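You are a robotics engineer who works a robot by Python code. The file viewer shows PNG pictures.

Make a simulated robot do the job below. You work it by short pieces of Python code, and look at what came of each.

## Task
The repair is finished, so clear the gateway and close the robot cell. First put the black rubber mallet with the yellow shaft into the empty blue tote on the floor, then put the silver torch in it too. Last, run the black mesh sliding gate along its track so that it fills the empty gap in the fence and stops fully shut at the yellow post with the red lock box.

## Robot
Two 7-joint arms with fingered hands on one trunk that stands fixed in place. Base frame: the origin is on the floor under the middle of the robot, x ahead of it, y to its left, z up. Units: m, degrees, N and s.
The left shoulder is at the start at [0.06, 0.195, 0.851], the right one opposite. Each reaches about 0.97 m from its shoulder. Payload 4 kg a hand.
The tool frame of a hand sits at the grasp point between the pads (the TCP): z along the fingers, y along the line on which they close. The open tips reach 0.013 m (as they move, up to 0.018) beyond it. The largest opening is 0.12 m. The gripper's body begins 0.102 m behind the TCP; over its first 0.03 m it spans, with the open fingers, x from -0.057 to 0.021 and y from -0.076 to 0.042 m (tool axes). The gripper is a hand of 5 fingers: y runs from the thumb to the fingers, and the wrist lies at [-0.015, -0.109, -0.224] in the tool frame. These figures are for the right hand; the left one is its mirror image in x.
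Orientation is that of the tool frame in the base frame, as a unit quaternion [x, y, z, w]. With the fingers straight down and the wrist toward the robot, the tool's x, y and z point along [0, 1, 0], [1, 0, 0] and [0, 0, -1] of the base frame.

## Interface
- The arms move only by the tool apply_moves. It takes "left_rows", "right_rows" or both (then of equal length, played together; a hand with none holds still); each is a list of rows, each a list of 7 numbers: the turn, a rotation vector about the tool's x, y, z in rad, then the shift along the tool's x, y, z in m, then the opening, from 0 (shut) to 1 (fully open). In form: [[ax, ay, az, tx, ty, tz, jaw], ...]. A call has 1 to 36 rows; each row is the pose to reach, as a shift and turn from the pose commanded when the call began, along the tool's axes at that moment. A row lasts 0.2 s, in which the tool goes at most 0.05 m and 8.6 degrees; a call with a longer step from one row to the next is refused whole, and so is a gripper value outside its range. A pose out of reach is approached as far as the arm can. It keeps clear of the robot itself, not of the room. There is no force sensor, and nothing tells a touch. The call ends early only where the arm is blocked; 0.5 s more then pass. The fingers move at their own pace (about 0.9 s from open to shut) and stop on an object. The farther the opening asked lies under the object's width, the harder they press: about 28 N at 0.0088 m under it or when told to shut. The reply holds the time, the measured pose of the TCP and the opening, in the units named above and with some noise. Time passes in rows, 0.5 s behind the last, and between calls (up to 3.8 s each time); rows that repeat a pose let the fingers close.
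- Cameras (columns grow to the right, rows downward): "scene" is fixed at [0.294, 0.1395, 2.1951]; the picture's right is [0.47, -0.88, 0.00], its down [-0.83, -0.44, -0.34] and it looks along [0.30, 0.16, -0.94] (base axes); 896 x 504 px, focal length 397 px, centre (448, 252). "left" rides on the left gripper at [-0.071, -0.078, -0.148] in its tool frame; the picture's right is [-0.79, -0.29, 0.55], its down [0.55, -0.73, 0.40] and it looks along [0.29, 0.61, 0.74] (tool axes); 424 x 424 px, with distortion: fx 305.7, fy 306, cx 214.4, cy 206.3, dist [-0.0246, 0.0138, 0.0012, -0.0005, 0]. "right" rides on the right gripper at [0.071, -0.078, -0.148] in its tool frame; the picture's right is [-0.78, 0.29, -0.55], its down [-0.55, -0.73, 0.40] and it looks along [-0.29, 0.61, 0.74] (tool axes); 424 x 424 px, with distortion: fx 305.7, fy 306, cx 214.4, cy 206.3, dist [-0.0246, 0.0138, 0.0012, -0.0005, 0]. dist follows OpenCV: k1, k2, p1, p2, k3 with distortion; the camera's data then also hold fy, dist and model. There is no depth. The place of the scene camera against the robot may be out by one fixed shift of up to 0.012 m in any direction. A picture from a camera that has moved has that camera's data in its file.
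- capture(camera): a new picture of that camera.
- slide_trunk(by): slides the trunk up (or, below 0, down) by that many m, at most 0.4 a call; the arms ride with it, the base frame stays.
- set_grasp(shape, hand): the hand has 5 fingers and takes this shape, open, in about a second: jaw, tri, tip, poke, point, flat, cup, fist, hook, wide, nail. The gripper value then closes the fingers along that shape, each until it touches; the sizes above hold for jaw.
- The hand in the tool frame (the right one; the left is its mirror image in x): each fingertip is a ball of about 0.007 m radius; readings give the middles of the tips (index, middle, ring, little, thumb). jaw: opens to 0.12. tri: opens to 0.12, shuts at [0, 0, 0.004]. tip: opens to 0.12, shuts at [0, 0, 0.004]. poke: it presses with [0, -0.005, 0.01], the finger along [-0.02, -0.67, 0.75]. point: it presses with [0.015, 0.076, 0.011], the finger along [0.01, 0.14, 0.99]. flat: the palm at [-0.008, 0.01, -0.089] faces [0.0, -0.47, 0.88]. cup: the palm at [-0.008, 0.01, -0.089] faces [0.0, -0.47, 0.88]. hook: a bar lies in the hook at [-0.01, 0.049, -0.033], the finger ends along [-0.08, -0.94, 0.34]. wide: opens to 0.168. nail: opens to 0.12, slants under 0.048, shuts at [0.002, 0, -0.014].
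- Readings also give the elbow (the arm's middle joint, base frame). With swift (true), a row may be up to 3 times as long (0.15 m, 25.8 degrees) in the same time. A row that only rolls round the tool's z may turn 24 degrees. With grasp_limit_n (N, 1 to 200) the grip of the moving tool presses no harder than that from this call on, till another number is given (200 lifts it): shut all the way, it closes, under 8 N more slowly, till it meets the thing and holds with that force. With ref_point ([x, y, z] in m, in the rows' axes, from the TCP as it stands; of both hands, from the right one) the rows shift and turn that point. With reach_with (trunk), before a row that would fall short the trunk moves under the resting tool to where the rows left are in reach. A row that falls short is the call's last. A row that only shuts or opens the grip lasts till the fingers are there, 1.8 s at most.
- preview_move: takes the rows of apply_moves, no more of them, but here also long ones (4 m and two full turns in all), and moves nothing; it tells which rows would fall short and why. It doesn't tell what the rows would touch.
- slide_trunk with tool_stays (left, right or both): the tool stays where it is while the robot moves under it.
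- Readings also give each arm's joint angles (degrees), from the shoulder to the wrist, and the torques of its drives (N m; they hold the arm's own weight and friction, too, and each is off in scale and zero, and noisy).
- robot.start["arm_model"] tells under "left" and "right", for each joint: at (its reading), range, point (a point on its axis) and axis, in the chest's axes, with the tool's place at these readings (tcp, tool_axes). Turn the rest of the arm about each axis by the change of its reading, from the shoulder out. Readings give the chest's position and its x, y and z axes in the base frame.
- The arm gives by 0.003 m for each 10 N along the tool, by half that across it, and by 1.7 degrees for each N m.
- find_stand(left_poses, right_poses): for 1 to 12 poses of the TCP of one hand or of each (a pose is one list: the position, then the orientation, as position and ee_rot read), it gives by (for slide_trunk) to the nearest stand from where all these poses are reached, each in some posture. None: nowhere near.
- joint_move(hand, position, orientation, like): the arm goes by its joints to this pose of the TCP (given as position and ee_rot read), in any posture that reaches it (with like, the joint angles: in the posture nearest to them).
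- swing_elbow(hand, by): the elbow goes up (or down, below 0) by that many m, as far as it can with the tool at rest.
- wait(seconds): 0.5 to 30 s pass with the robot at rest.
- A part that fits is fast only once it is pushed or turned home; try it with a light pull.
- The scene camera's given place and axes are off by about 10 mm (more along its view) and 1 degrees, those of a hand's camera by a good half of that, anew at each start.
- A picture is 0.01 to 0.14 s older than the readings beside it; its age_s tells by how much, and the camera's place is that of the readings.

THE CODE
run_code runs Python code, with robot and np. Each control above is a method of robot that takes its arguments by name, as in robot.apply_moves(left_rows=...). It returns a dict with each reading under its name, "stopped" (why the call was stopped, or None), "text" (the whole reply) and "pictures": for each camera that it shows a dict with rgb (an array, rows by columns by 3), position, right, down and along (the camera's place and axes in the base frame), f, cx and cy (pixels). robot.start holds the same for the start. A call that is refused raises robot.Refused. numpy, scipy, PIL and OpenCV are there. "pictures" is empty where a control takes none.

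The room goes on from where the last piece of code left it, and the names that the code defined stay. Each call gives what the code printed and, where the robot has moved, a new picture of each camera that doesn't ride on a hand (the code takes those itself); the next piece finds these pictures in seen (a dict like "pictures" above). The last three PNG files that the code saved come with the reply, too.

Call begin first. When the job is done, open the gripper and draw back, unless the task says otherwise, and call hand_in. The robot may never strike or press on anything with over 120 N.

Request:
begin()

```text
The code runs in /workdir/runs/start0.
t: 0.0
left_position: [0.5776, 0.3157, 1.2023]
left_ee_rot: [0.707, 0.707, -0.001, 0.0]
left_grip_width: 0.1198
left_shape: jaw
left_fingertips: [[-0.0065, 0.0667, 0.0058], [0.0112, 0.0665, 0.0051], [0.0287, 0.0692, 0.0003], [0.0432, 0.0685, -0.0181], [-0.0005, -0.0663, 0.0023]]
left_joint angles: [-14.6, 26.4, 10.8, 21.4, -34.4, 99.0, 0.3]
left_joint torques: [-4.19, -17.81, 1.55, -3.74, -0.85, -1.24, 0.02]
left_elbow: [0.2425, 0.2462, 1.1512]
right_position: [0.64, -0.2536, 1.1411]
right_ee_rot: [0.707, 0.707, -0.001, -0.001]
right_grip_width: 0.1197
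right_shape: jaw
right_fingertips: [[0.0061, 0.0674, 0.005], [-0.0104, 0.0669, 0.0055], [-0.0279, 0.0673, 0.0001], [-0.0431, 0.0694, -0.0182], [0.0001, -0.0665, 0.0025]]
right_joint angles: [-17.9, 24.4, 3.7, 42.0, -29.8, 82.6, 9.5]
right_joint torques: [-6.14, -9.11, 2.19, -4.46, -0.87, -1.03, 0.07]
right_elbow: [0.2304, -0.2455, 1.1569]
trunk travel left (down, up): [-0.273, 0.317]
chest position: [0.0025, 0.0005, 0.8494]
chest axes: [[1.0, 0.0, -0.002], [0.0, 1.0, -0.0001], [0.002, 0.0001, 1.0]]
at 0 s; pictures: scene
```

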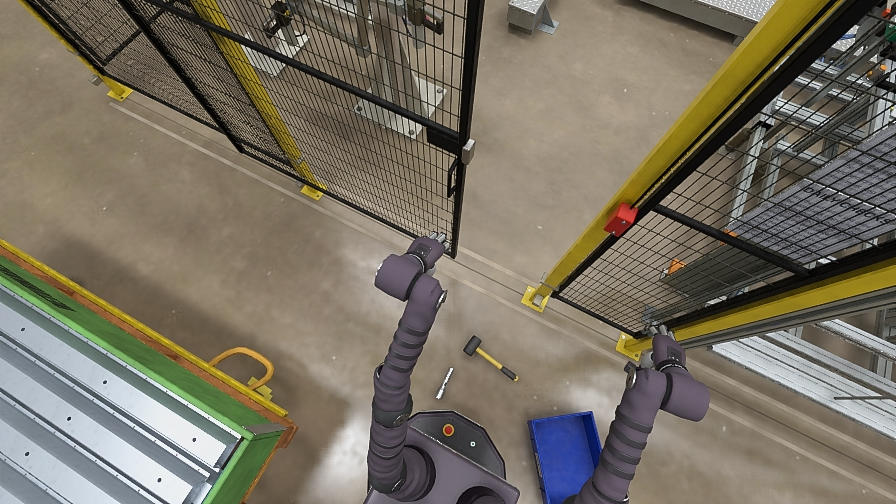

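```python
import json
s=robot.start
for k,v in s.items():
    if k not in('pictures','text'): print(k,v)
p=s['pictures']['scene']
print({k:v for k,v in p.items() if k!='rgb'})
from PIL import Image
im=Image.fromarray(p['rgb'])
im.crop((380,280,680,504)).resize((1200,896),Image.LANCZOS).save('a.png')
im.crop((380,80,700,340)).resize((1280,1040),Image.LANCZOS).save('b.png')
```

```text
stopped None
t 0.0
left_position [0.5776, 0.3157, 1.2023]
left_ee_rot [0.707, 0.707, -0.001, 0.0]
left_grip_width 0.1198
left_shape jaw
left_fingertips [[-0.0065, 0.0667, 0.0058], [0.0112, 0.0665, 0.0051], [0.0287, 0.0692, 0.0003], [0.0432, 0.0685, -0.0181], [-0.0005, -0.0663, 0.0023]]
left_joint angles [-14.6, 26.4, 10.8, 21.4, -34.4, 99.0, 0.3]
left_joint torques [-4.19, -17.81, 1.55, -3.74, -0.85, -1.24, 0.02]
left_elbow [0.2425, 0.2462, 1.1512]
right_position [0.64, -0.2536, 1.1411]
right_ee_rot [0.707, 0.707, -0.001, -0.001]
right_grip_width 0.1197
right_shape jaw
right_fingertips [[0.0061, 0.0674, 0.005], [-0.0104, 0.0669, 0.0055], [-0.0279, 0.0673, 0.0001], [-0.0431, 0.0694, -0.0182], [0.0001, -0.0665, 0.0025]]
right_joint angles [-17.9, 24.4, 3.7, 42.0, -29.8, 82.6, 9.5]
right_joint torques [-6.14, -9.11, 2.19, -4.46, -0.87, -1.03, 0.07]
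right_elbow [0.2304, -0.2455, 1.1569]
trunk travel left (down, up) [-0.273, 0.317]
chest position [0.0025, 0.0005, 0.8494]
chest axes [[1.0, 0.0, -0.002], [0.0, 1.0, -0.0001], [0.002, 0.0001, 1.0]]
arm_model {'left': {'at': [-14.65, 26.36, 10.77, 21.41, -34.39, 99.04, 0.31], 'range': [[-129.0, 129.0], [-84.0, 118.0], [-147.0, 147.0], [2.0, 147.0], [-164.0, 164.0], [-115.0, 115.0], [-172.0, 172.0]], 'point': [[0.0586, 0.1376, -0.1557], [0.0583, 0.1945, 0.0004], [0.1035, 0.2159, 0.0935], [0.2394, 0.2457, 0.3007], [0.2953, 0.2664, 0.4039], [0.4621, 0.3301, 0.5777], [0.5044, 0.3301, 0.522]], 'axis': [[-0.0019, 0.3428, 0.9394], [0.2535, 0.9089, -0.3312], [-0.4279, -0.2017, -0.8811], [0.4112, 0.8247, -0.3884], [-0.6921, 0.0051, -0.7218], [0.0042, 1.0, 0.003], [-0.6041, 0.0002, 0.7969]], 'slides': [False, False, False, False, False, False, False], 'tcp': [0.5713, 0.315, 0.3544], 'tool_axes': [[-0.0001, 1.0, -0.0003], [1.0, 0.0001, 0.0029], [0.0029, -0.0003, -1.0]]}, 'right': {'at': [-17.85, 24.37, 3.66, 42.0, -29.77, 82.64, 9.52], 'range': [[-129.0, 129.0], [-84.0, 118.0], [-147.0, 147.0], [2.0, 147.0], [-164.0, 164.0], [-115.0, 115.0], [-172.0, 172.0]], 'point': [[0.0586, -0.1377, -0.1557], [0.0583, -0.1947, 0.0004], [0.0996, -0.2152, 0.0955], [0.2279, -0.2456, 0.3073], [0.311, -0.2448, 0.3928], [0.5257, -0.2694, 0.5169], [0.568, -0.2694, 0.4611]], 'axis': [[0.0019, 0.343, -0.9393], [-0.3072, 0.8941, 0.3259], [0.3909, -0.1936, 0.8998], [-0.3619, 0.8665, 0.3437], [0.8568, 0.1639, 0.4889], [-0.1318, 0.9863, -0.0997], [0.6042, 0.0002, -0.7968]], 'slides': [False, False, False, False, False, False, False], 'tcp': [0.635, -0.2543, 0.2935], 'tool_axes': [[0.0, 1.0, 0.0002], [1.0, 0.0, 0.003], [0.003, 0.0002, -1.0]]}}
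{'position': array([0.294 , 0.1395, 2.1951]), 'right': array([ 0.469 , -0.8832,  0.    ]), 'down': array([-0.8311, -0.4413, -0.3385]), 'along': array([ 0.299 ,  0.1587, -0.941 ]), 'f': 396.9, 'cx': 448.0, 'cy': 252.0, 'age_s': 0.084}
at 0 s; pictures: a.png, b.png
```

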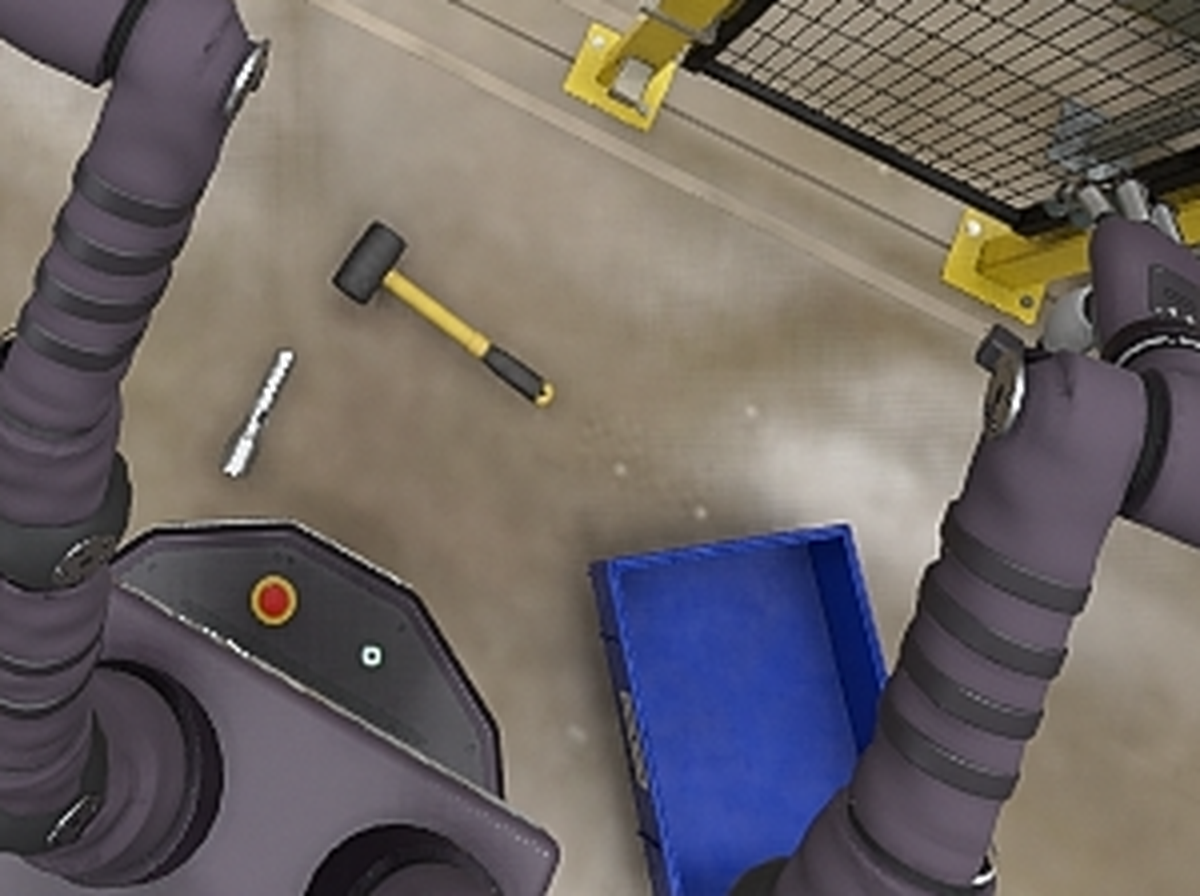

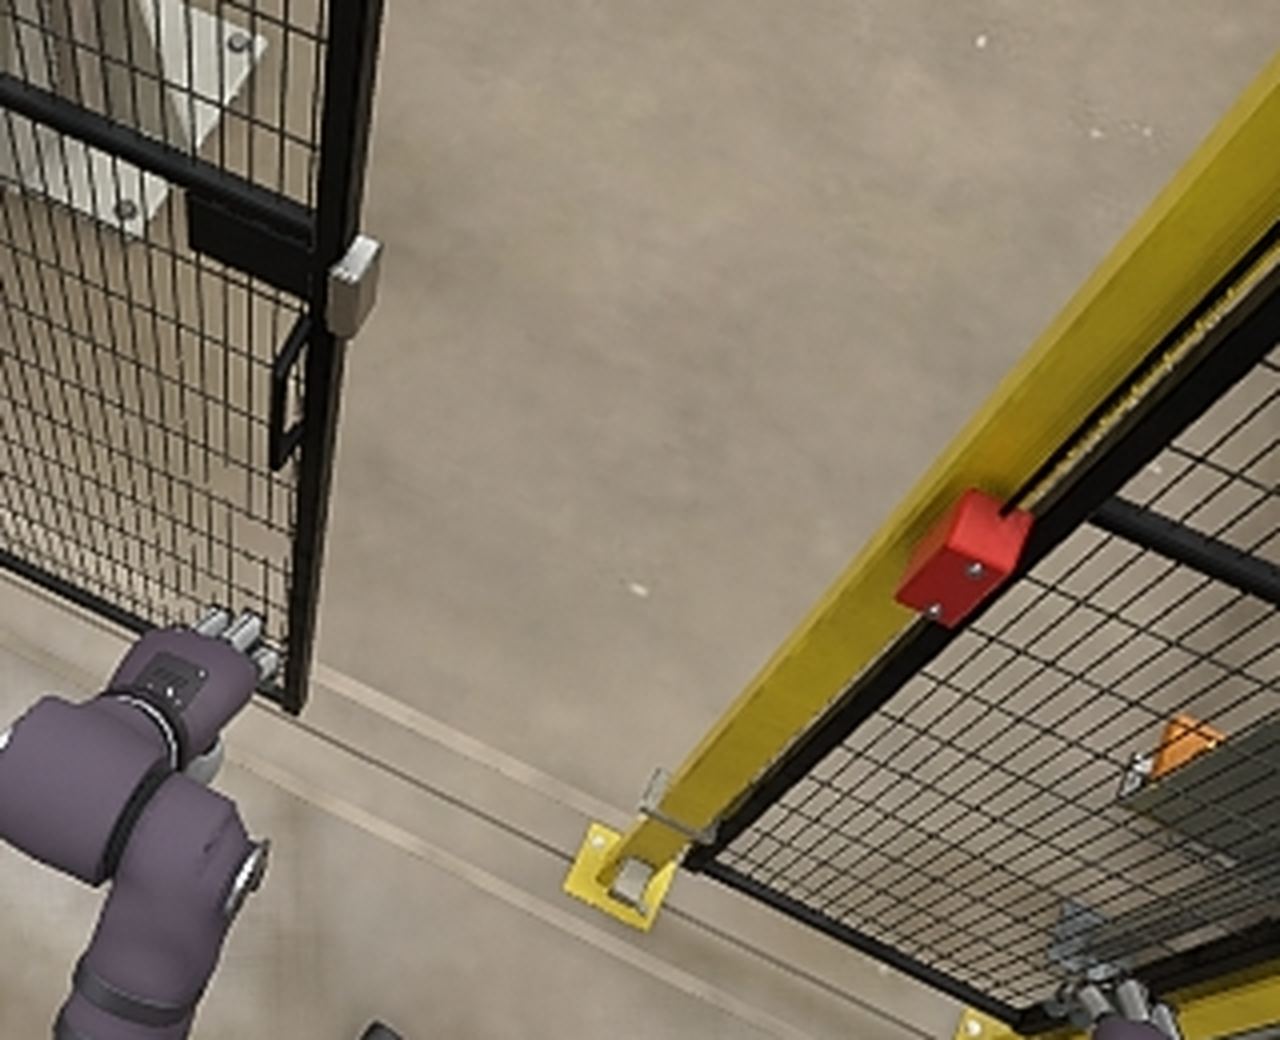

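```python
import cv2
from scipy.spatial.transform import Rotation as Rot
np.set_printoptions(precision=4,suppress=True,linewidth=160)
def ray(p,u,v):
    if 'dist' in p and p['dist'] is not None:
        K=np.array([[p['f'],0,p['cx']],[0,p.get('fy',p['f']),p['cy']],[0,0,1.]])
        x,y=cv2.undistortPoints(np.array([[[u,v]]],float),K,np.array(p['dist'],float))[0,0]
    else:
        x=(u-p['cx'])/p['f'];y=(v-p['cy'])/p['f']
    d=np.array(p['along'])+x*np.array(p['right'])+y*np.array(p['down'])
    return np.array(p['position']),d/np.linalg.norm(d)
def hit(p,u,v,z=0,ax=2):
    o,d=ray(p,u,v);return o+d*(z-o[ax])/d[ax]
def proj(p,P):
    q=np.array(P,float)-p['position'];c=np.array([q@p['right'],q@p['down'],q@p['along']])
    if 'dist' in p and p['dist'] is not None:
        K=np.array([[p['f'],0,p['cx']],[0,p.get('fy',p['f']),p['cy']],[0,0,1.]])
        return cv2.projectPoints(c[None],np.zeros(3),np.zeros(3),K,np.array(p['dist'],float))[0][0,0]
    return np.array([p['cx']+p['f']*c[0]/c[2],p['cy']+p['f']*c[1]/c[2]])
def tri(obs):
    A=np.zeros((3,3));b=np.zeros(3)
    for p,u,v in obs:
        o,d=ray(p,u,v);M=np.eye(3)-np.outer(d,d);A+=M;b+=M@o
    X=np.linalg.solve(A,b)
    return X,[np.round(proj(p,X)-[u,v],1) for p,u,v in obs]
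S0=robot.start['pictures']['scene']
def A(x,y): return (380+x/4-.375,280+y/4-.375)
def B(x,y): return (380+x/4-.375,80+y/4-.375)
for n,(u,v),z in [('head',A(370,262),.03),('head e1',A(390,228),.05),('head e2',A(345,295),.05),('shaft s',A(388,280),.02),('shaft-grip',A(485,350),.02),('end',A(547,397),.015),
  ('torch a',A(287,352),.015),('torch b',A(233,474),.015),('tote c1',A(592,562),.12),('tote c2',A(848,524),.12),('tote l',A(655,890),.12),('tote fl1',A(618,575),.0),('tote fl2',A(808,545),.0),
  ('post base',A(620,78),0),('post2 base',A(995,270),0),('gate bot',B(297,712),.1),('post0',(313,191),0),('base front',A(290,522),.2),('estop',A(273,600),.25)]:
    print(n,hit(S0,u,v,z))
rl=robot.capture(camera='left');rr=robot.capture(camera='right')
L0=rl['pictures']['left'];R0=rr['pictures']['right']
print({k:v for k,v in L0.items() if k!='rgb'})
Image.fromarray(np.hstack([L0['rgb'],R0['rgb']])).resize((1696,848),Image.LANCZOS).save('a.png')
```

```text
head [0.5751 0.1426 0.03  ]
head e1 [0.6247 0.1391 0.05  ]
head e2 [0.5192 0.1525 0.05  ]
shaft s [0.5667 0.1107 0.02  ]
shaft-grip [ 0.546  -0.0425  0.02  ]
end [ 0.5311 -0.14    0.015 ]
torch a [0.4217 0.187  0.015 ]
torch b [0.2552 0.1779 0.015 ]
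tote c1 [ 0.3725 -0.2536  0.12  ]
tote c2 [ 0.5573 -0.5108  0.12  ]
tote l [ 0.0926 -0.4567  0.12  ]
tote fl1 [ 0.3786 -0.3118  0.    ]
tote fl2 [ 0.525  -0.5122  0.    ]
post base [ 0.9712 -0.0539  0.    ]
post2 base [ 0.9661 -0.6088  0.    ]
gate bot [0.9456 0.4482 0.1   ]
post0 [0.9538 1.4406 0.    ]
base front [0.2435 0.0907 0.2   ]
estop [0.1639 0.0709 0.25  ]
{'position': array([0.4988, 0.2449, 1.3491]), 'right': array([-0.2921, -0.7853, -0.546 ]), 'down': array([-0.7351,  0.5495, -0.3971]), 'along': array([ 0.6119,  0.2854, -0.7376]), 'f': 305.7, 'cx': 214.4, 'cy': 206.3, 'fy': 306.0, 'dist': array([-0.0246,  0.0138,  0.0012, -0.0005,  0.    ]), 'model': 'radial', 'age_s': 0.042}
at 0 s; pictures: a.png
```

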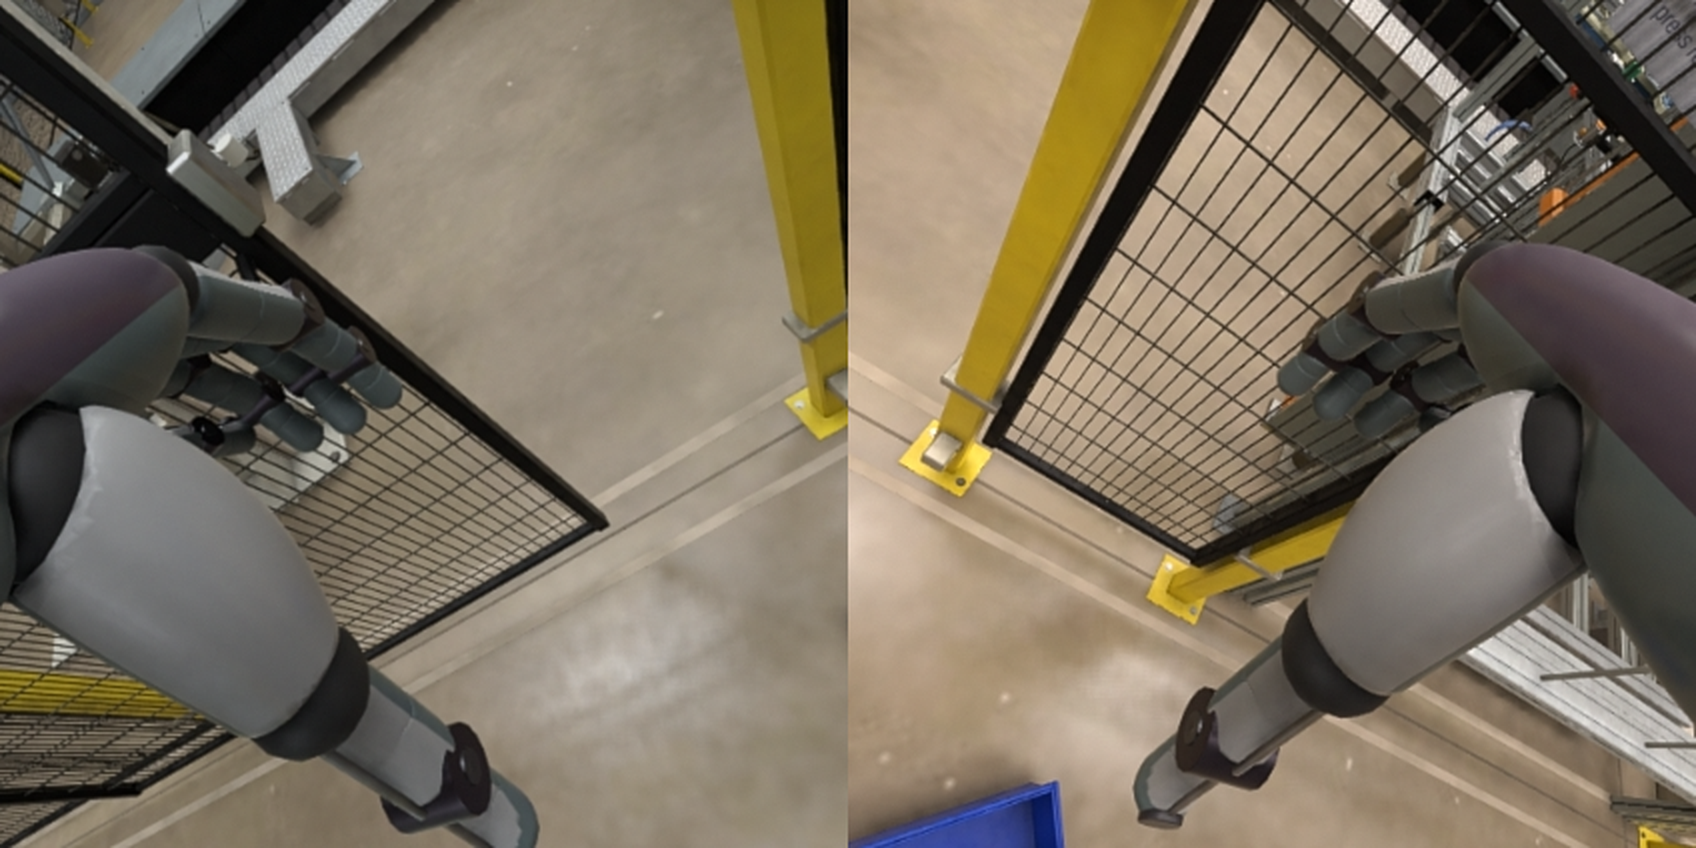

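```python
ST=dict(robot.start)
def upd(r):
    global ST
    for k,v in r.items():
        if k not in('pictures',): ST[k]=v
    return r
def pose(h): return np.array(ST[h+'_position'],float),Rot.from_quat(ST[h+'_ee_rot'])
RD=Rot.from_matrix(np.array([[0,1,0],[1,0,0],[0,0,-1]],float).T)
def down(yaw,pitch=0,roll=0):
    # yaw about base z; pitch about tool x (positive: fingers tilt toward -y_tool); roll about tool y
    return Rot.from_euler('z',yaw,degrees=True)*RD*Rot.from_euler('x',pitch,degrees=True)*Rot.from_euler('y',roll,degrees=True)
def P7(p,R): return [float(x) for x in list(p)+list(R.as_quat())]
CMD={h:pose(h) for h in('left','right')}
JAW={'left':1.0,'right':1.0}
def mkrows(h,wps,step=0.04,ang=7,jaw=None,base=None):
    p0,R0=base if base else CMD[h]
    rows=[];pc,Rc=p0,R0;j=JAW[h] if jaw is None else jaw
    for p,R in wps:
        p=np.array(p,float);R=Rc if R is None else R
        rv=(Rc.inv()*R).as_rotvec()
        n=max(1,int(np.ceil(max(np.linalg.norm(p-pc)/step,np.degrees(np.linalg.norm(rv))/ang))))
        for i in range(1,n+1):
            pi=pc+(p-pc)*i/n;Ri=Rc*Rot.from_rotvec(rv*i/n)
            rows.append([float(x) for x in list((R0.inv()*Ri).as_rotvec())+list(R0.inv().apply(pi-p0))+[j]])
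        pc,Rc=p,R
    return rows,(pc,Rc)
def show(h):
    p,R=pose(h)
    print(h,'t',ST['t'],'pos',p,'err',np.round(p-CMD[h][0],4),'angerr',np.round(np.degrees((R*CMD[h][1].inv()).as_rotvec()),1),'w',ST[h+'_grip_width'],'\n  q',ST[h+'_joint angles'],'tq',ST[h+'_joint torques'],'elb',ST[h+'_elbow'],'chest z',ST['chest position'][2],'stopped',ST['stopped'])
def prev(h,wps,step=0.08,ang=14,base=None):
    rows,_=mkrows(h,wps,step,ang,base=base)
    r=robot.preview_move(**{h+'_rows':rows});print(r['text']);return r
mal=np.array([0.563,0.085,0.02])
for nm,ps in [('mallet',[P7(mal,down(-7.5)),P7(mal+[0,0,.25],down(-7.5))]),('tote',[P7([.38,-.44,.04],down(-54)),P7([.38,-.44,.3],down(-54))]),
   ('torch',[P7([.34,.183,.018],down(93)),P7([.34,.183,.25],down(93))]),('torch-',[P7([.34,.183,.018],down(-87))])]:
    print(nm,'R',robot.find_stand(right_poses=ps)['text'])
    print(nm,'L',robot.find_stand(left_poses=ps)['text'])
```

```text
mallet R by: -0.2
mallet L by: -0.2
tote R by: -0.1
tote L by: None
torch R by: None
torch L by: None
torch- R by: None
torch- L by: -0.2
at 0 s; pictures: scene
```

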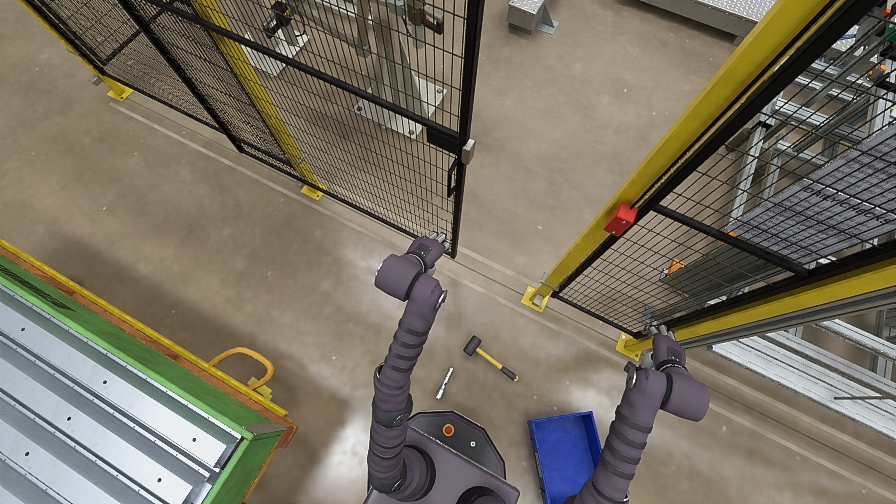

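```python
import time
t0=time.time()
def fs(h,ps):
    return robot.find_stand(**{h+'_poses':ps})['text'].replace('by: ','')
for x in (.34,.37):
  for yaw in (93,75):
    for pitch in (0,-15,-30):
        print('R torch',x,yaw,pitch,[ (roll,fs('right',[P7([x,.183,.018],down(yaw,pitch,roll))])) for roll in(-30,-15,0,15)],round(time.time()-t0))
print(down(93,-15,0).as_matrix(),down(93,0,-15).as_matrix())
```

```text
R torch 0.34 93 0 [(-30, 'None'), (-15, 'None'), (0, 'None'), (15, '-0.2')] 0
R torch 0.34 93 -15 [(-30, 'None'), (-15, 'None'), (0, 'None'), (15, 'None')] 1
R torch 0.34 93 -30 [(-30, 'None'), (-15, 'None'), (0, 'None'), (15, 'None')] 1
R torch 0.34 75 0 [(-30, 'None'), (-15, 'None'), (0, 'None'), (15, 'None')] 1
R torch 0.34 75 -15 [(-30, 'None'), (-15, 'None'), (0, 'None'), (15, 'None')] 1
R torch 0.34 75 -30 [(-30, 'None'), (-15, 'None'), (0, 'None'), (15, 'None')] 2
R torch 0.37 93 0 [(-30, 'None'), (-15, 'None'), (0, 'None'), (15, '-0.2')] 2
R torch 0.37 93 -15 [(-30, 'None'), (-15, 'None'), (0, 'None'), (15, '-0.2')] 2
R torch 0.37 93 -30 [(-30, 'None'), (-15, 'None'), (0, 'None'), (15, '-0.2')] 3
R torch 0.37 75 0 [(-30, 'None'), (-15, 'None'), (0, 'None'), (15, '-0.2')] 3
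R torch 0.37 75 -15 [(-30, 'None'), (-15, 'None'), (0, 'None'), (15, 'None')] 3
R torch 0.37 75 -30 [(-30, 'None'), (-15, 'None'), (0, 'None'), (15, 'None')] 3
[[-0.9986 -0.0506 -0.0135]
 [-0.0523  0.9646  0.2585]
 [ 0.      0.2588 -0.9659]] [[-0.9646 -0.0523  0.2585]
 [-0.0506  0.9986  0.0135]
 [-0.2588  0.     -0.9659]]
at 0 s; pictures: scene
```

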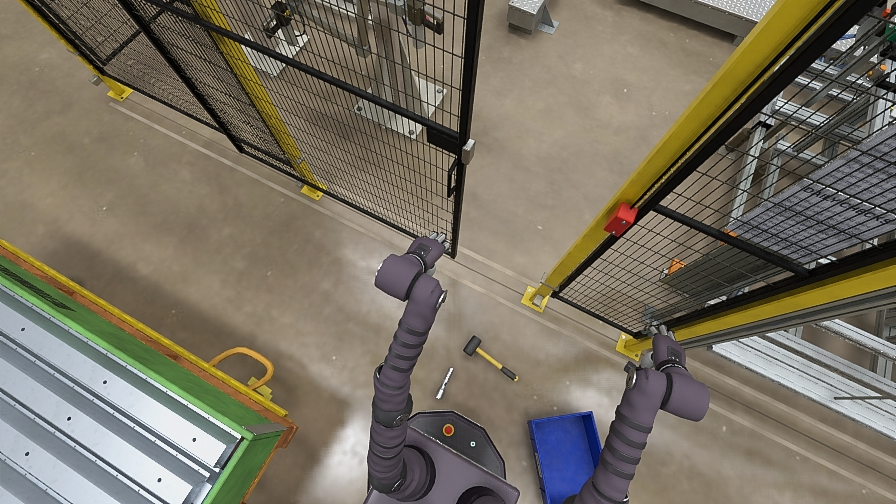

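```python
for pos in ([.38,-.38,.04],[.42,-.42,.04],[.38,-.38,.15]):
  for yaw in (-54,-87):
        print('L tote',pos,yaw,[ (pitch,fs('left',[P7(pos,down(yaw,pitch,0))])) for pitch in(0,-15,-30,-45)],round(time.time()-t0))
```

```text
L tote [0.38, -0.38, 0.04] -54 [(0, '-0.2'), (-15, '-0.2'), (-30, 'None'), (-45, 'None')] 5
L tote [0.38, -0.38, 0.04] -87 [(0, 'None'), (-15, '-0.2'), (-30, 'None'), (-45, 'None')] 5
L tote [0.42, -0.42, 0.04] -54 [(0, 'None'), (-15, 'None'), (-30, 'None'), (-45, 'None')] 5
L tote [0.42, -0.42, 0.04] -87 [(0, 'None'), (-15, 'None'), (-30, 'None'), (-45, 'None')] 6
L tote [0.38, -0.38, 0.15] -54 [(0, '-0.2'), (-15, '-0.2'), (-30, '-0.2'), (-45, 'None')] 6
L tote [0.38, -0.38, 0.15] -87 [(0, '-0.2'), (-15, '-0.2'), (-30, '-0.2'), (-45, '-0.2')] 6
at 0 s; pictures: scene
```

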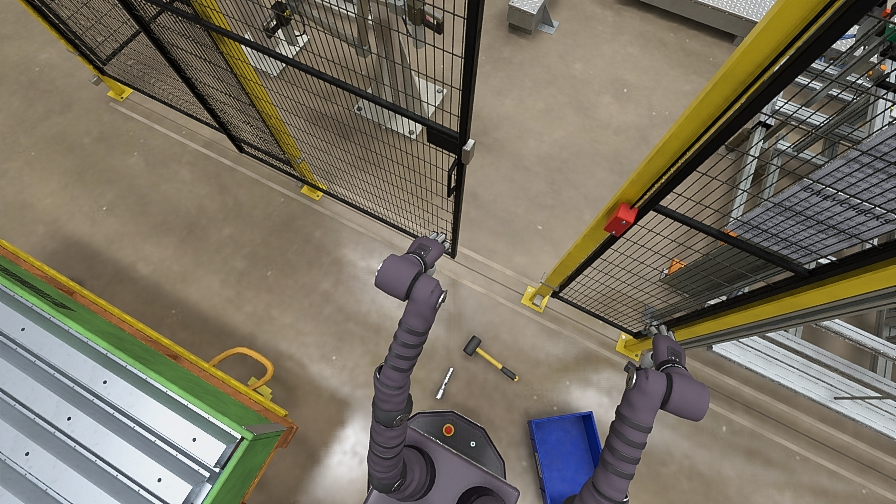

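```python
def sync(h=None):
    for hh in ([h] if h else ['left','right']): CMD[hh]=pose(hh)
def move(h,wps,step=0.04,ang=7,jaw=None,quiet=False,**kw):
    if jaw is not None: JAW[h]=float(jaw)
    # flatten to absolute poses
    p0,R0=CMD[h]
    rows,_=mkrows(h,wps,step,ang)
    absp=[(p0+R0.apply(r[3:6]),R0*Rot.from_rotvec(r[:3])) for r in rows]
    for i in range(0,len(absp),36):
        ch=absp[i:i+36];p0,R0=CMD[h]
        rr=[[float(x) for x in list((R0.inv()*R).as_rotvec())+list(R0.inv().apply(p-p0))+[JAW[h]]] for p,R in ch]
        r=upd(robot.apply_moves(**{h+'_rows':rr},**kw))
        CMD[h]=ch[-1]
        e=np.linalg.norm(pose(h)[0]-CMD[h][0])
        if r['stopped'] or e>0.02:
            print('!!',r['text']);show(h);sync(h);return False
    if not quiet: show(h)
    return True
def trunk(by,**kw):
    r=upd(robot.slide_trunk(by=by,**kw));sync();print('chest',ST['chest position'],ST['trunk travel left (down, up)'],r['stopped'])
def cap(c):
    r=robot.capture(camera=c);return r['pictures'][c]
def save(p,fn='a.png',box=None,s=2,marks=()):
    im=Image.fromarray(p['rgb'])
    if box is None: box=(0,0,im.size[0],im.size[1])
    im=im.crop(box).resize((int((box[2]-box[0])*s),int((box[3]-box[1])*s)),Image.LANCZOS)
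    a=np.array(im)
    for P in marks:
        u,v=proj(p,P);cv2.drawMarker(a,(int((u+.5-box[0])*s),int((v+.5-box[1])*s)),(255,0,255),cv2.MARKER_CROSS,12,1)
    Image.fromarray(a).save(fn)
trunk(-0.22)
show('left');show('right')
prev('right',[([.50,-.15,.6],down(0)),([.45,-.02,.30],down(-7.5)),([.563,.085,.15],down(-7.5)),([.563,.085,.02],down(-7.5))]);
```

```text
chest [0.0024, -0.0009, 0.6312] [-0.053, 0.537] None
left t 3.4 pos [0.5766 0.315  0.9818] err [0. 0. 0.] angerr [0. 0. 0.] w 0.1198 
  q [-14.8, 26.4, 10.1, 21.2, -33.9, 99.0, 0.2] tq [-3.9, -17.54, 1.39, -4.17, -0.8, -1.17, 0.09] elb [0.2415, 0.2459, 0.9326] chest z 0.6312 stopped None
right t 3.4 pos [ 0.6386 -0.2539  0.9204] err [0. 0. 0.] angerr [0. 0. 0.] w 0.1198 
  q [-17.7, 24.3, 4.0, 42.2, -29.9, 82.6, 9.6] tq [-5.68, -9.42, 2.25, -4.3, -0.77, -1.12, 0.06] elb [0.2312, -0.2462, 0.9397] chest z 0.6312 stopped None
every row is in reach
right fingertips at the last pose, as now bent (base frame): [[0.632, 0.082, 0.016], [0.63, 0.065, 0.016], [0.629, 0.048, 0.021], [0.628, 0.033, 0.039], [0.499, 0.094, 0.019]]
at 3 s; pictures: scene
```

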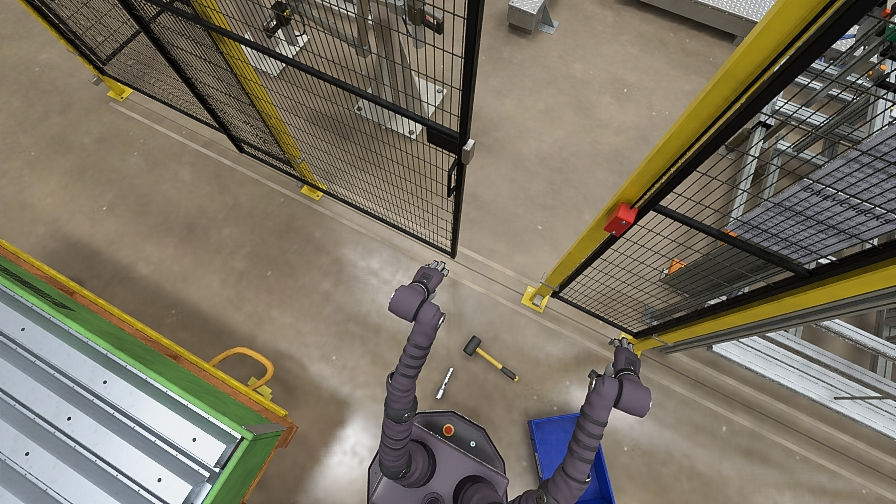

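```python
L1=cap('left');save(L1,'b.png')
move('right',[([.55,-.2,.6],down(0)),([.48,-.10,.35],down(20))])
R1=cap('right');save(R1,'a.png',marks=[[0.5751,0.1426,0.03],[0.5311,-0.14,0.015],[0.546,-0.0425,0.02]])
```

```text
right t 7.3 pos [ 0.4803 -0.0975  0.3479] err [ 0.0003  0.0025 -0.0021] angerr [-0.2 -0.1 -0. ] w 0.1198 
  q [26.3, 37.4, 20.5, 140.9, -162.8, 33.3, 122.6] tq [-5.37, -8.88, 4.68, -0.3, -0.61, 0.19, 0.1] elb [0.285, -0.372, 0.8405] chest z 0.6308 stopped None
at 7 s; pictures: scene, b.png, a.png
```

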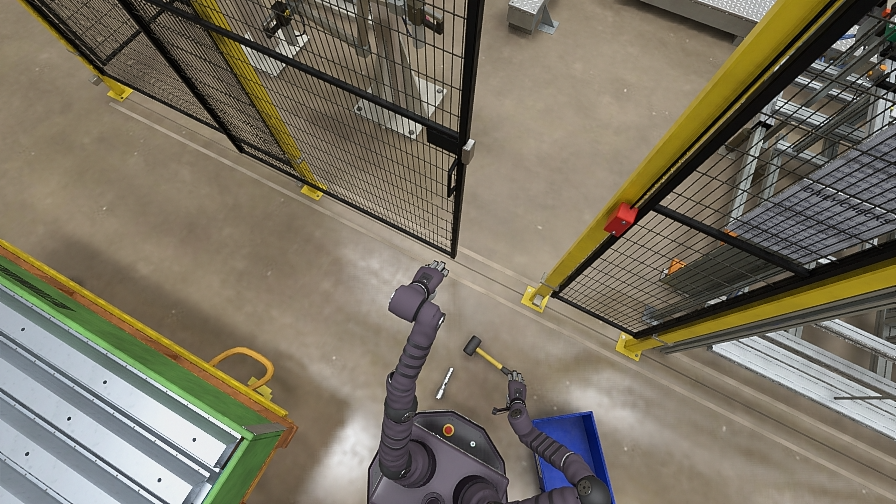

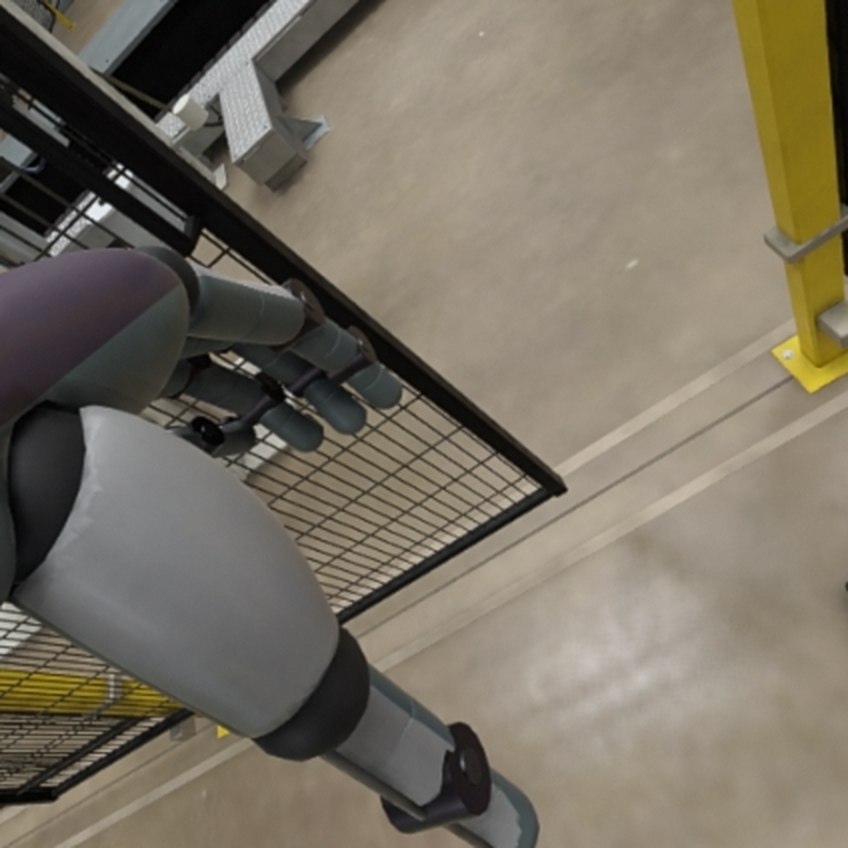

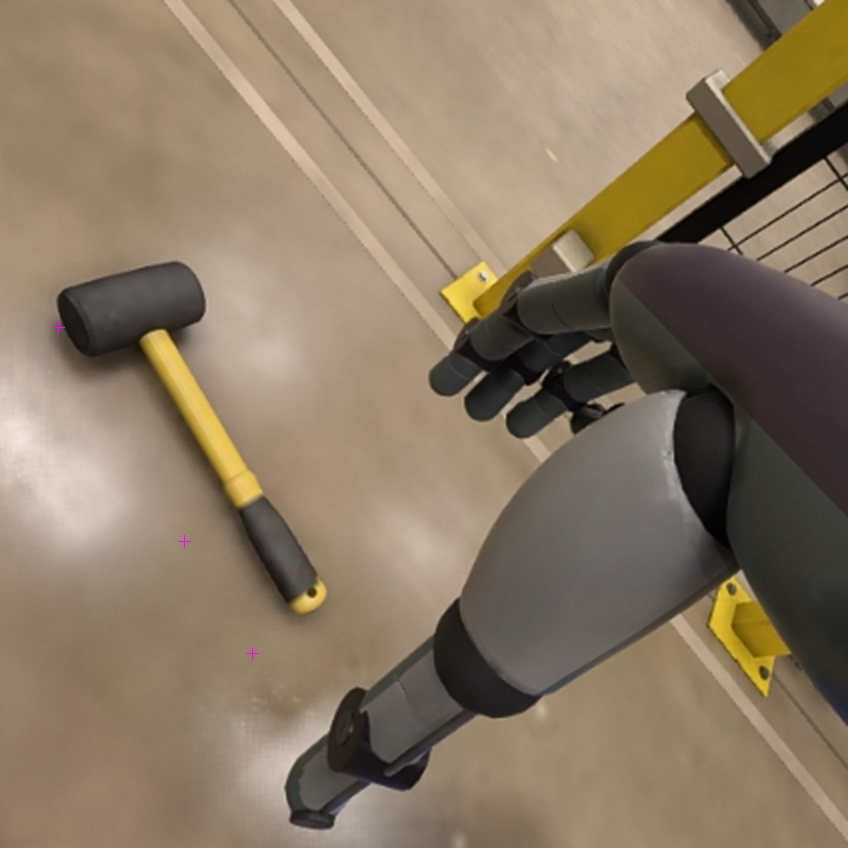

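```python
def H(x,y,s=2,o=(0,0)): return (o[0]+(x+.5)/s-.5,o[1]+(y+.5)/s-.5)
for n,(u,v),z in [('head',H(132,308),.028),('head e1',H(196,291),.028),('head e2',H(73,322),.028),('shaft s',H(152,337),.027),('shaft-grip',H(248,499),.02),('end',H(313,607),.013),('post plate',H(441,291),0.005),('post plate',H(483,262),0.005)]:
    print(n,hit(R1,u,v,z))
AM=robot.start['arm_model']
def fk(h,q,full=False,chest=None):
    m=AM[h];R=Rot.identity();t=np.zeros(3);pts=[]
    for i in range(7):
        a=np.array(m['axis'][i]);a=a/np.linalg.norm(a);p=np.array(m['point'][i])
        pts.append(R.apply(p)+t)
        Ri=Rot.from_rotvec(a*np.radians(q[i]-m['at'][i]));ti=p-Ri.apply(p)
        t=R.apply(ti)+t;R=R*Ri
    c=np.array(ST['chest position']) if chest is None else np.array(chest);CA=Rot.from_matrix(np.array(ST['chest axes']).T)
    P=CA.apply(R.apply(m['tcp'])+t)+c;RR=CA*R*Rot.from_matrix(np.array(m['tool_axes']).T)
    if full: return P,RR,CA.apply(np.array(pts))+c
    return P,RR
from scipy.optimize import least_squares
def ik(h,p,R,q0,chest=None,w=1e-4):
    rg=np.array(AM[h]['range'])
    def f(q):
        P,RR=fk(h,q,chest=chest);return np.r_[P-p,0.3*(RR*R.inv()).as_rotvec(),w*(q-np.array(q0))*0.1]
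    s=least_squares(f,np.clip(q0,rg[:,0]+2.1,rg[:,1]-2.1),bounds=(rg[:,0]+2,rg[:,1]-2))
    return np.round(s.x,1),round(float(np.linalg.norm(s.fun[:6])),4)
print(fk('right',ST['right_joint angles'],True))
for q0 in ([26,37,20,140,17,-33,-57],[26,37,20,140,-162,33,122],[0,60,0,100,0,-20,0]):
    print(ik('right',np.array([.6,.08,.02]),down(-5),q0),ik('right',np.array([.42,-.42,.04]),down(-54),q0),ik('right',np.array([.38,.18,.02]),down(93,0,15),q0))
```

```text
head [0.6337 0.1334 0.028 ]
head e1 [0.692  0.1238 0.028 ]
head e2 [0.5878 0.1424 0.028 ]
shaft s [0.631  0.1047 0.027 ]
shaft-grip [ 0.6063 -0.0484  0.02  ]
end [ 0.5913 -0.1506  0.013 ]
post plate [0.9837 0.0024 0.005 ]
post plate [1.0928 0.0022 0.005 ]
(array([ 0.481 , -0.099 ,  0.3501]), Rotation.from_matrix(array([[-0.3396,  0.9406,  0.0028],
                            [ 0.9406,  0.3396, -0.0051],
                            [-0.0057,  0.0009, -1.    ]])), array([[ 0.0605, -0.1387,  0.475 ],
       [ 0.0605, -0.1957,  0.6311],
       [ 0.118 , -0.2513,  0.7002],
       [ 0.2832, -0.374 ,  0.8412],
       [ 0.3311, -0.3222,  0.745 ],
       [ 0.3833, -0.1489,  0.5738],
       [ 0.4231, -0.1349,  0.5179]]))
(array([  2.6, 107.3,  32. ,  56.5,  45.6, -47.3, -77. ]), 0.0) (array([ 49.1,  74.4,  14.6, 101.1,  29. , -55.5, -32.5]), 0.0) (array([ -5.5, 103.8,  22.3,  73.2, -15.1,  16.3, -67.8]), 0.0)
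(array([   3.3,  105.7,   15.4,   72.4, -145.9,   48.6,  130.6]), 0.0) (array([  44.2,   73.6,   -5. ,  109. , -162. ,   55.3,  170. ]), 0.0158) (array([   2.1,  105.9,   11.4,   73.8, -162. ,  -16. ,   72.8]), 0.0)
(array([ -8.5, 104.2,  15.1,  54.7,  59.6, -39.1, -68.3]), 0.0) (array([ 17.8,  79.5, -16.7, 100.5,  32.2, -43.9,   2.5]), 0.0) (array([ -0.6, 104.6,  26. ,  77.5, -36.9,  15.1, -51.1]), 0.0)
at 7 s; pictures: none, as the robot has not moved
```

```python
def jmove(h,p,R,like=None):
    kw={} if like is None else {'like':[float(x) for x in like]}
    r=upd(robot.joint_move(hand=h,position=[float(x) for x in p],orientation=[float(x) for x in R.as_quat()],**kw))
    CMD[h]=(np.array(p,float),R);show(h)
    if r['stopped'] or np.linalg.norm(pose(h)[0]-p)>0.02: print(r['text']);sync(h)
p=np.array([.55,.0,.30]);R=down(10)
q,e=ik('right',p,R,[10,70,25,110,30,-40,-60]);print(q,e)
jmove('right',p,R,q)
R2=cap('right');save(R2,'a.png',marks=[[0.6337,0.1334,0.028],[0.5913,-0.1506,0.013],[0.6063,-0.0484,0.02]])
```

```text
[  3.8  55.8  27.2 108.2  61.7 -40.6 -79.5] 0.0
right t 13.7 pos [0.5512 0.     0.299 ] err [ 0.0012  0.     -0.001 ] angerr [-0.1 -0.1  0.2] w 0.1198 
  q [1.0, 54.6, 24.0, 108.5, 61.8, -38.6, -77.5] tq [-7.0, -12.43, 5.54, -1.82, -0.2, -0.31, 0.04] elb [0.3679, -0.2447, 0.7992] chest z 0.6308 stopped None
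at 14 s; pictures: scene, a.png
```

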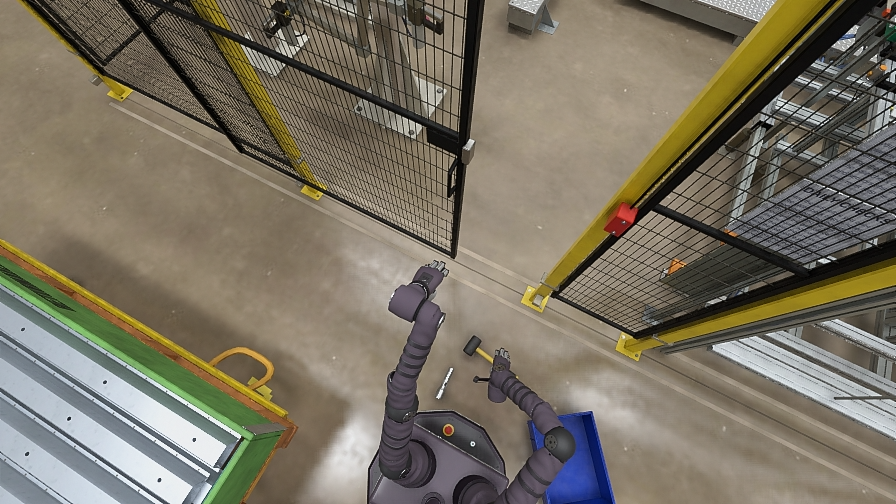

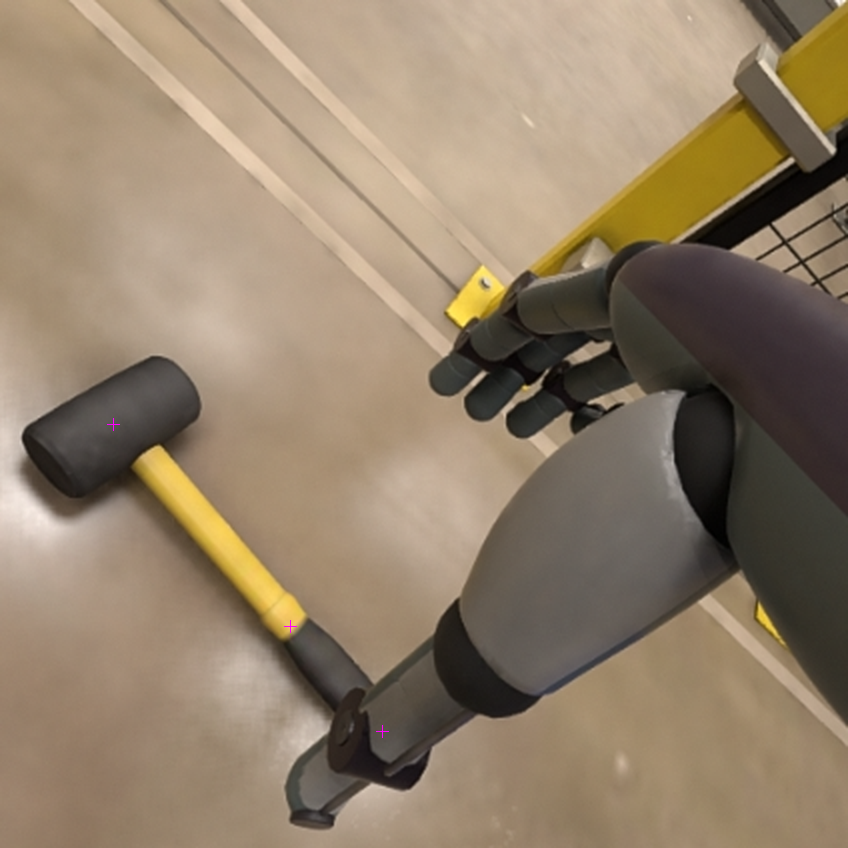

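```python
print(tri([(R1,*H(132,308)),(R2,*H(112,426))]))
print(tri([(R1,*H(152,337)),(R2,*H(145,456))]))
print(tri([(R1,*H(250,501)),(R2,*H(298,630))]))
for n,(u,v),z in [('head',H(112,426),.029),('shaft s',H(147,459),.028),('mid',H(270,600),.022),('shaft-grip',H(296,628),.02)]:
    print(n,hit(R2,u,v,z))
hd=np.array([.6335,.134,.029]);dirm=np.array([-.148,-.989,0])
g=hd+dirm*0.06;yawm=-8.5
move('right',[([g[0],g[1],.12],down(yawm))],jaw=0.6)
R3=cap('right');save(R3,'a.png',marks=[hd,g,hd+dirm*.12+[0,0,-.005]])
print(ST['right_fingertips'])
```

```text
(array([0.6316, 0.1324, 0.031 ]), [array([-0.3,  0.1]), array([ 0.4, -0.1])])
(array([0.6305, 0.1041, 0.0284]), [array([0.2, 0. ]), array([-0.2,  0.1])])
(array([ 0.6031, -0.0513,  0.0299]), [array([ 0.8, -0.2]), array([-0.8,  0.5])])
head [0.6318 0.133  0.029 ]
shaft s [0.6302 0.1017 0.028 ]
mid [ 0.611  -0.0252  0.022 ]
shaft-grip [ 0.608  -0.0525  0.02  ]
right t 15.4 pos [0.6225 0.0726 0.119 ] err [-0.0021 -0.0021 -0.001 ] angerr [ 0.   0.2 -0.1] w 0.0716 
  q [-5.1, 90.4, 22.2, 67.6, 63.0, -46.7, -72.8] tq [-7.97, -14.49, 4.74, -1.45, -0.3, -0.45, 0.06] elb [0.4057, -0.1394, 0.6116] chest z 0.6308 stopped None
[[0.0058, 0.0437, 0.0048], [-0.011, 0.0425, 0.0049], [-0.0275, 0.0445, 0.0003], [-0.0417, 0.0461, -0.0151], [0.0, -0.0436, 0.0036]]
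at 15 s; pictures: scene, a.png
```

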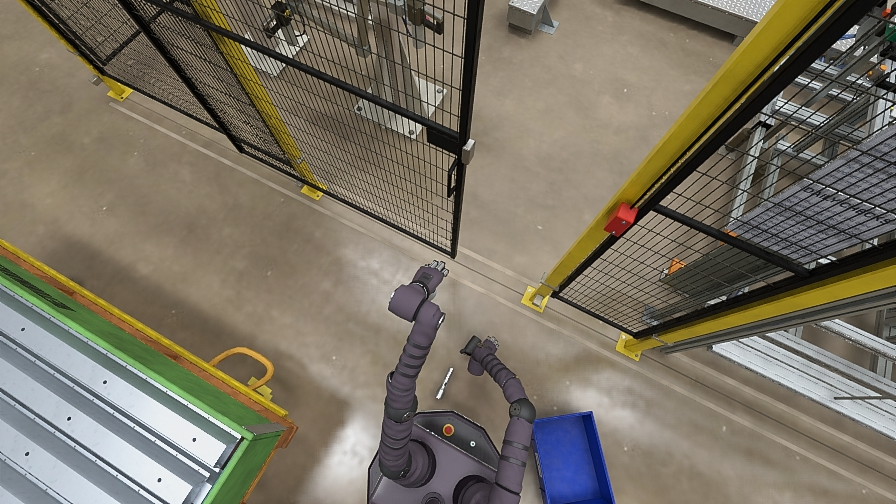

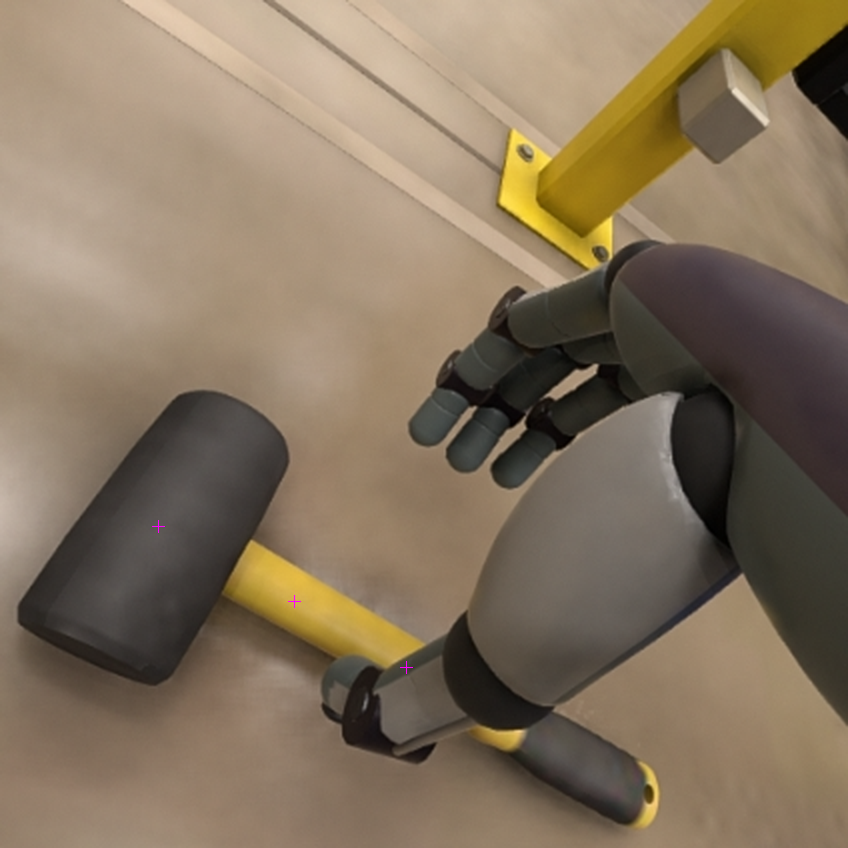

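```python
g=np.array([.6245,.076,.022])
move('right',[([g[0],g[1],.06],None)],step=.03,quiet=True)
move('right',[(g,None)],step=.012)
R4=cap('right')
move('right',[(g,None)],jaw=0.0)
print(ST['right_fingertips'])
R5=cap('right')
Image.fromarray(np.hstack([R4['rgb'],R5['rgb']])).resize((1696,848),Image.LANCZOS).save('a.png')
```

```text
right t 18.0 pos [0.6243 0.0767 0.0206] err [-0.0002  0.0007 -0.0014] angerr [ 0.1  0.1 -0.1] w 0.0717 
  q [-5.4, 106.1, 20.4, 48.7, 60.9, -40.8, -75.0] tq [-8.17, -14.04, 3.94, -1.8, -0.28, -0.36, 0.08] elb [0.3885, -0.1062, 0.5227] chest z 0.6307 stopped None
right t 21.6 pos [0.6253 0.0764 0.0218] err [ 0.0008  0.0004 -0.0002] angerr [ 0.   0.  -0.1] w 0.0078 
  q [-5.5, 106.1, 20.4, 48.7, 61.0, -40.9, -75.1] tq [-8.43, -15.9, 4.89, -2.52, -0.24, -0.49, 0.1] elb [0.3885, -0.1062, 0.5227] chest z 0.6307 stopped None
[[0.0073, 0.0091, 0.0055], [-0.0108, 0.0105, 0.0053], [-0.0266, 0.0133, 0.0013], [-0.0426, 0.0068, -0.0164], [0.0023, -0.0138, 0.0027]]
at 22 s; pictures: scene, a.png
```

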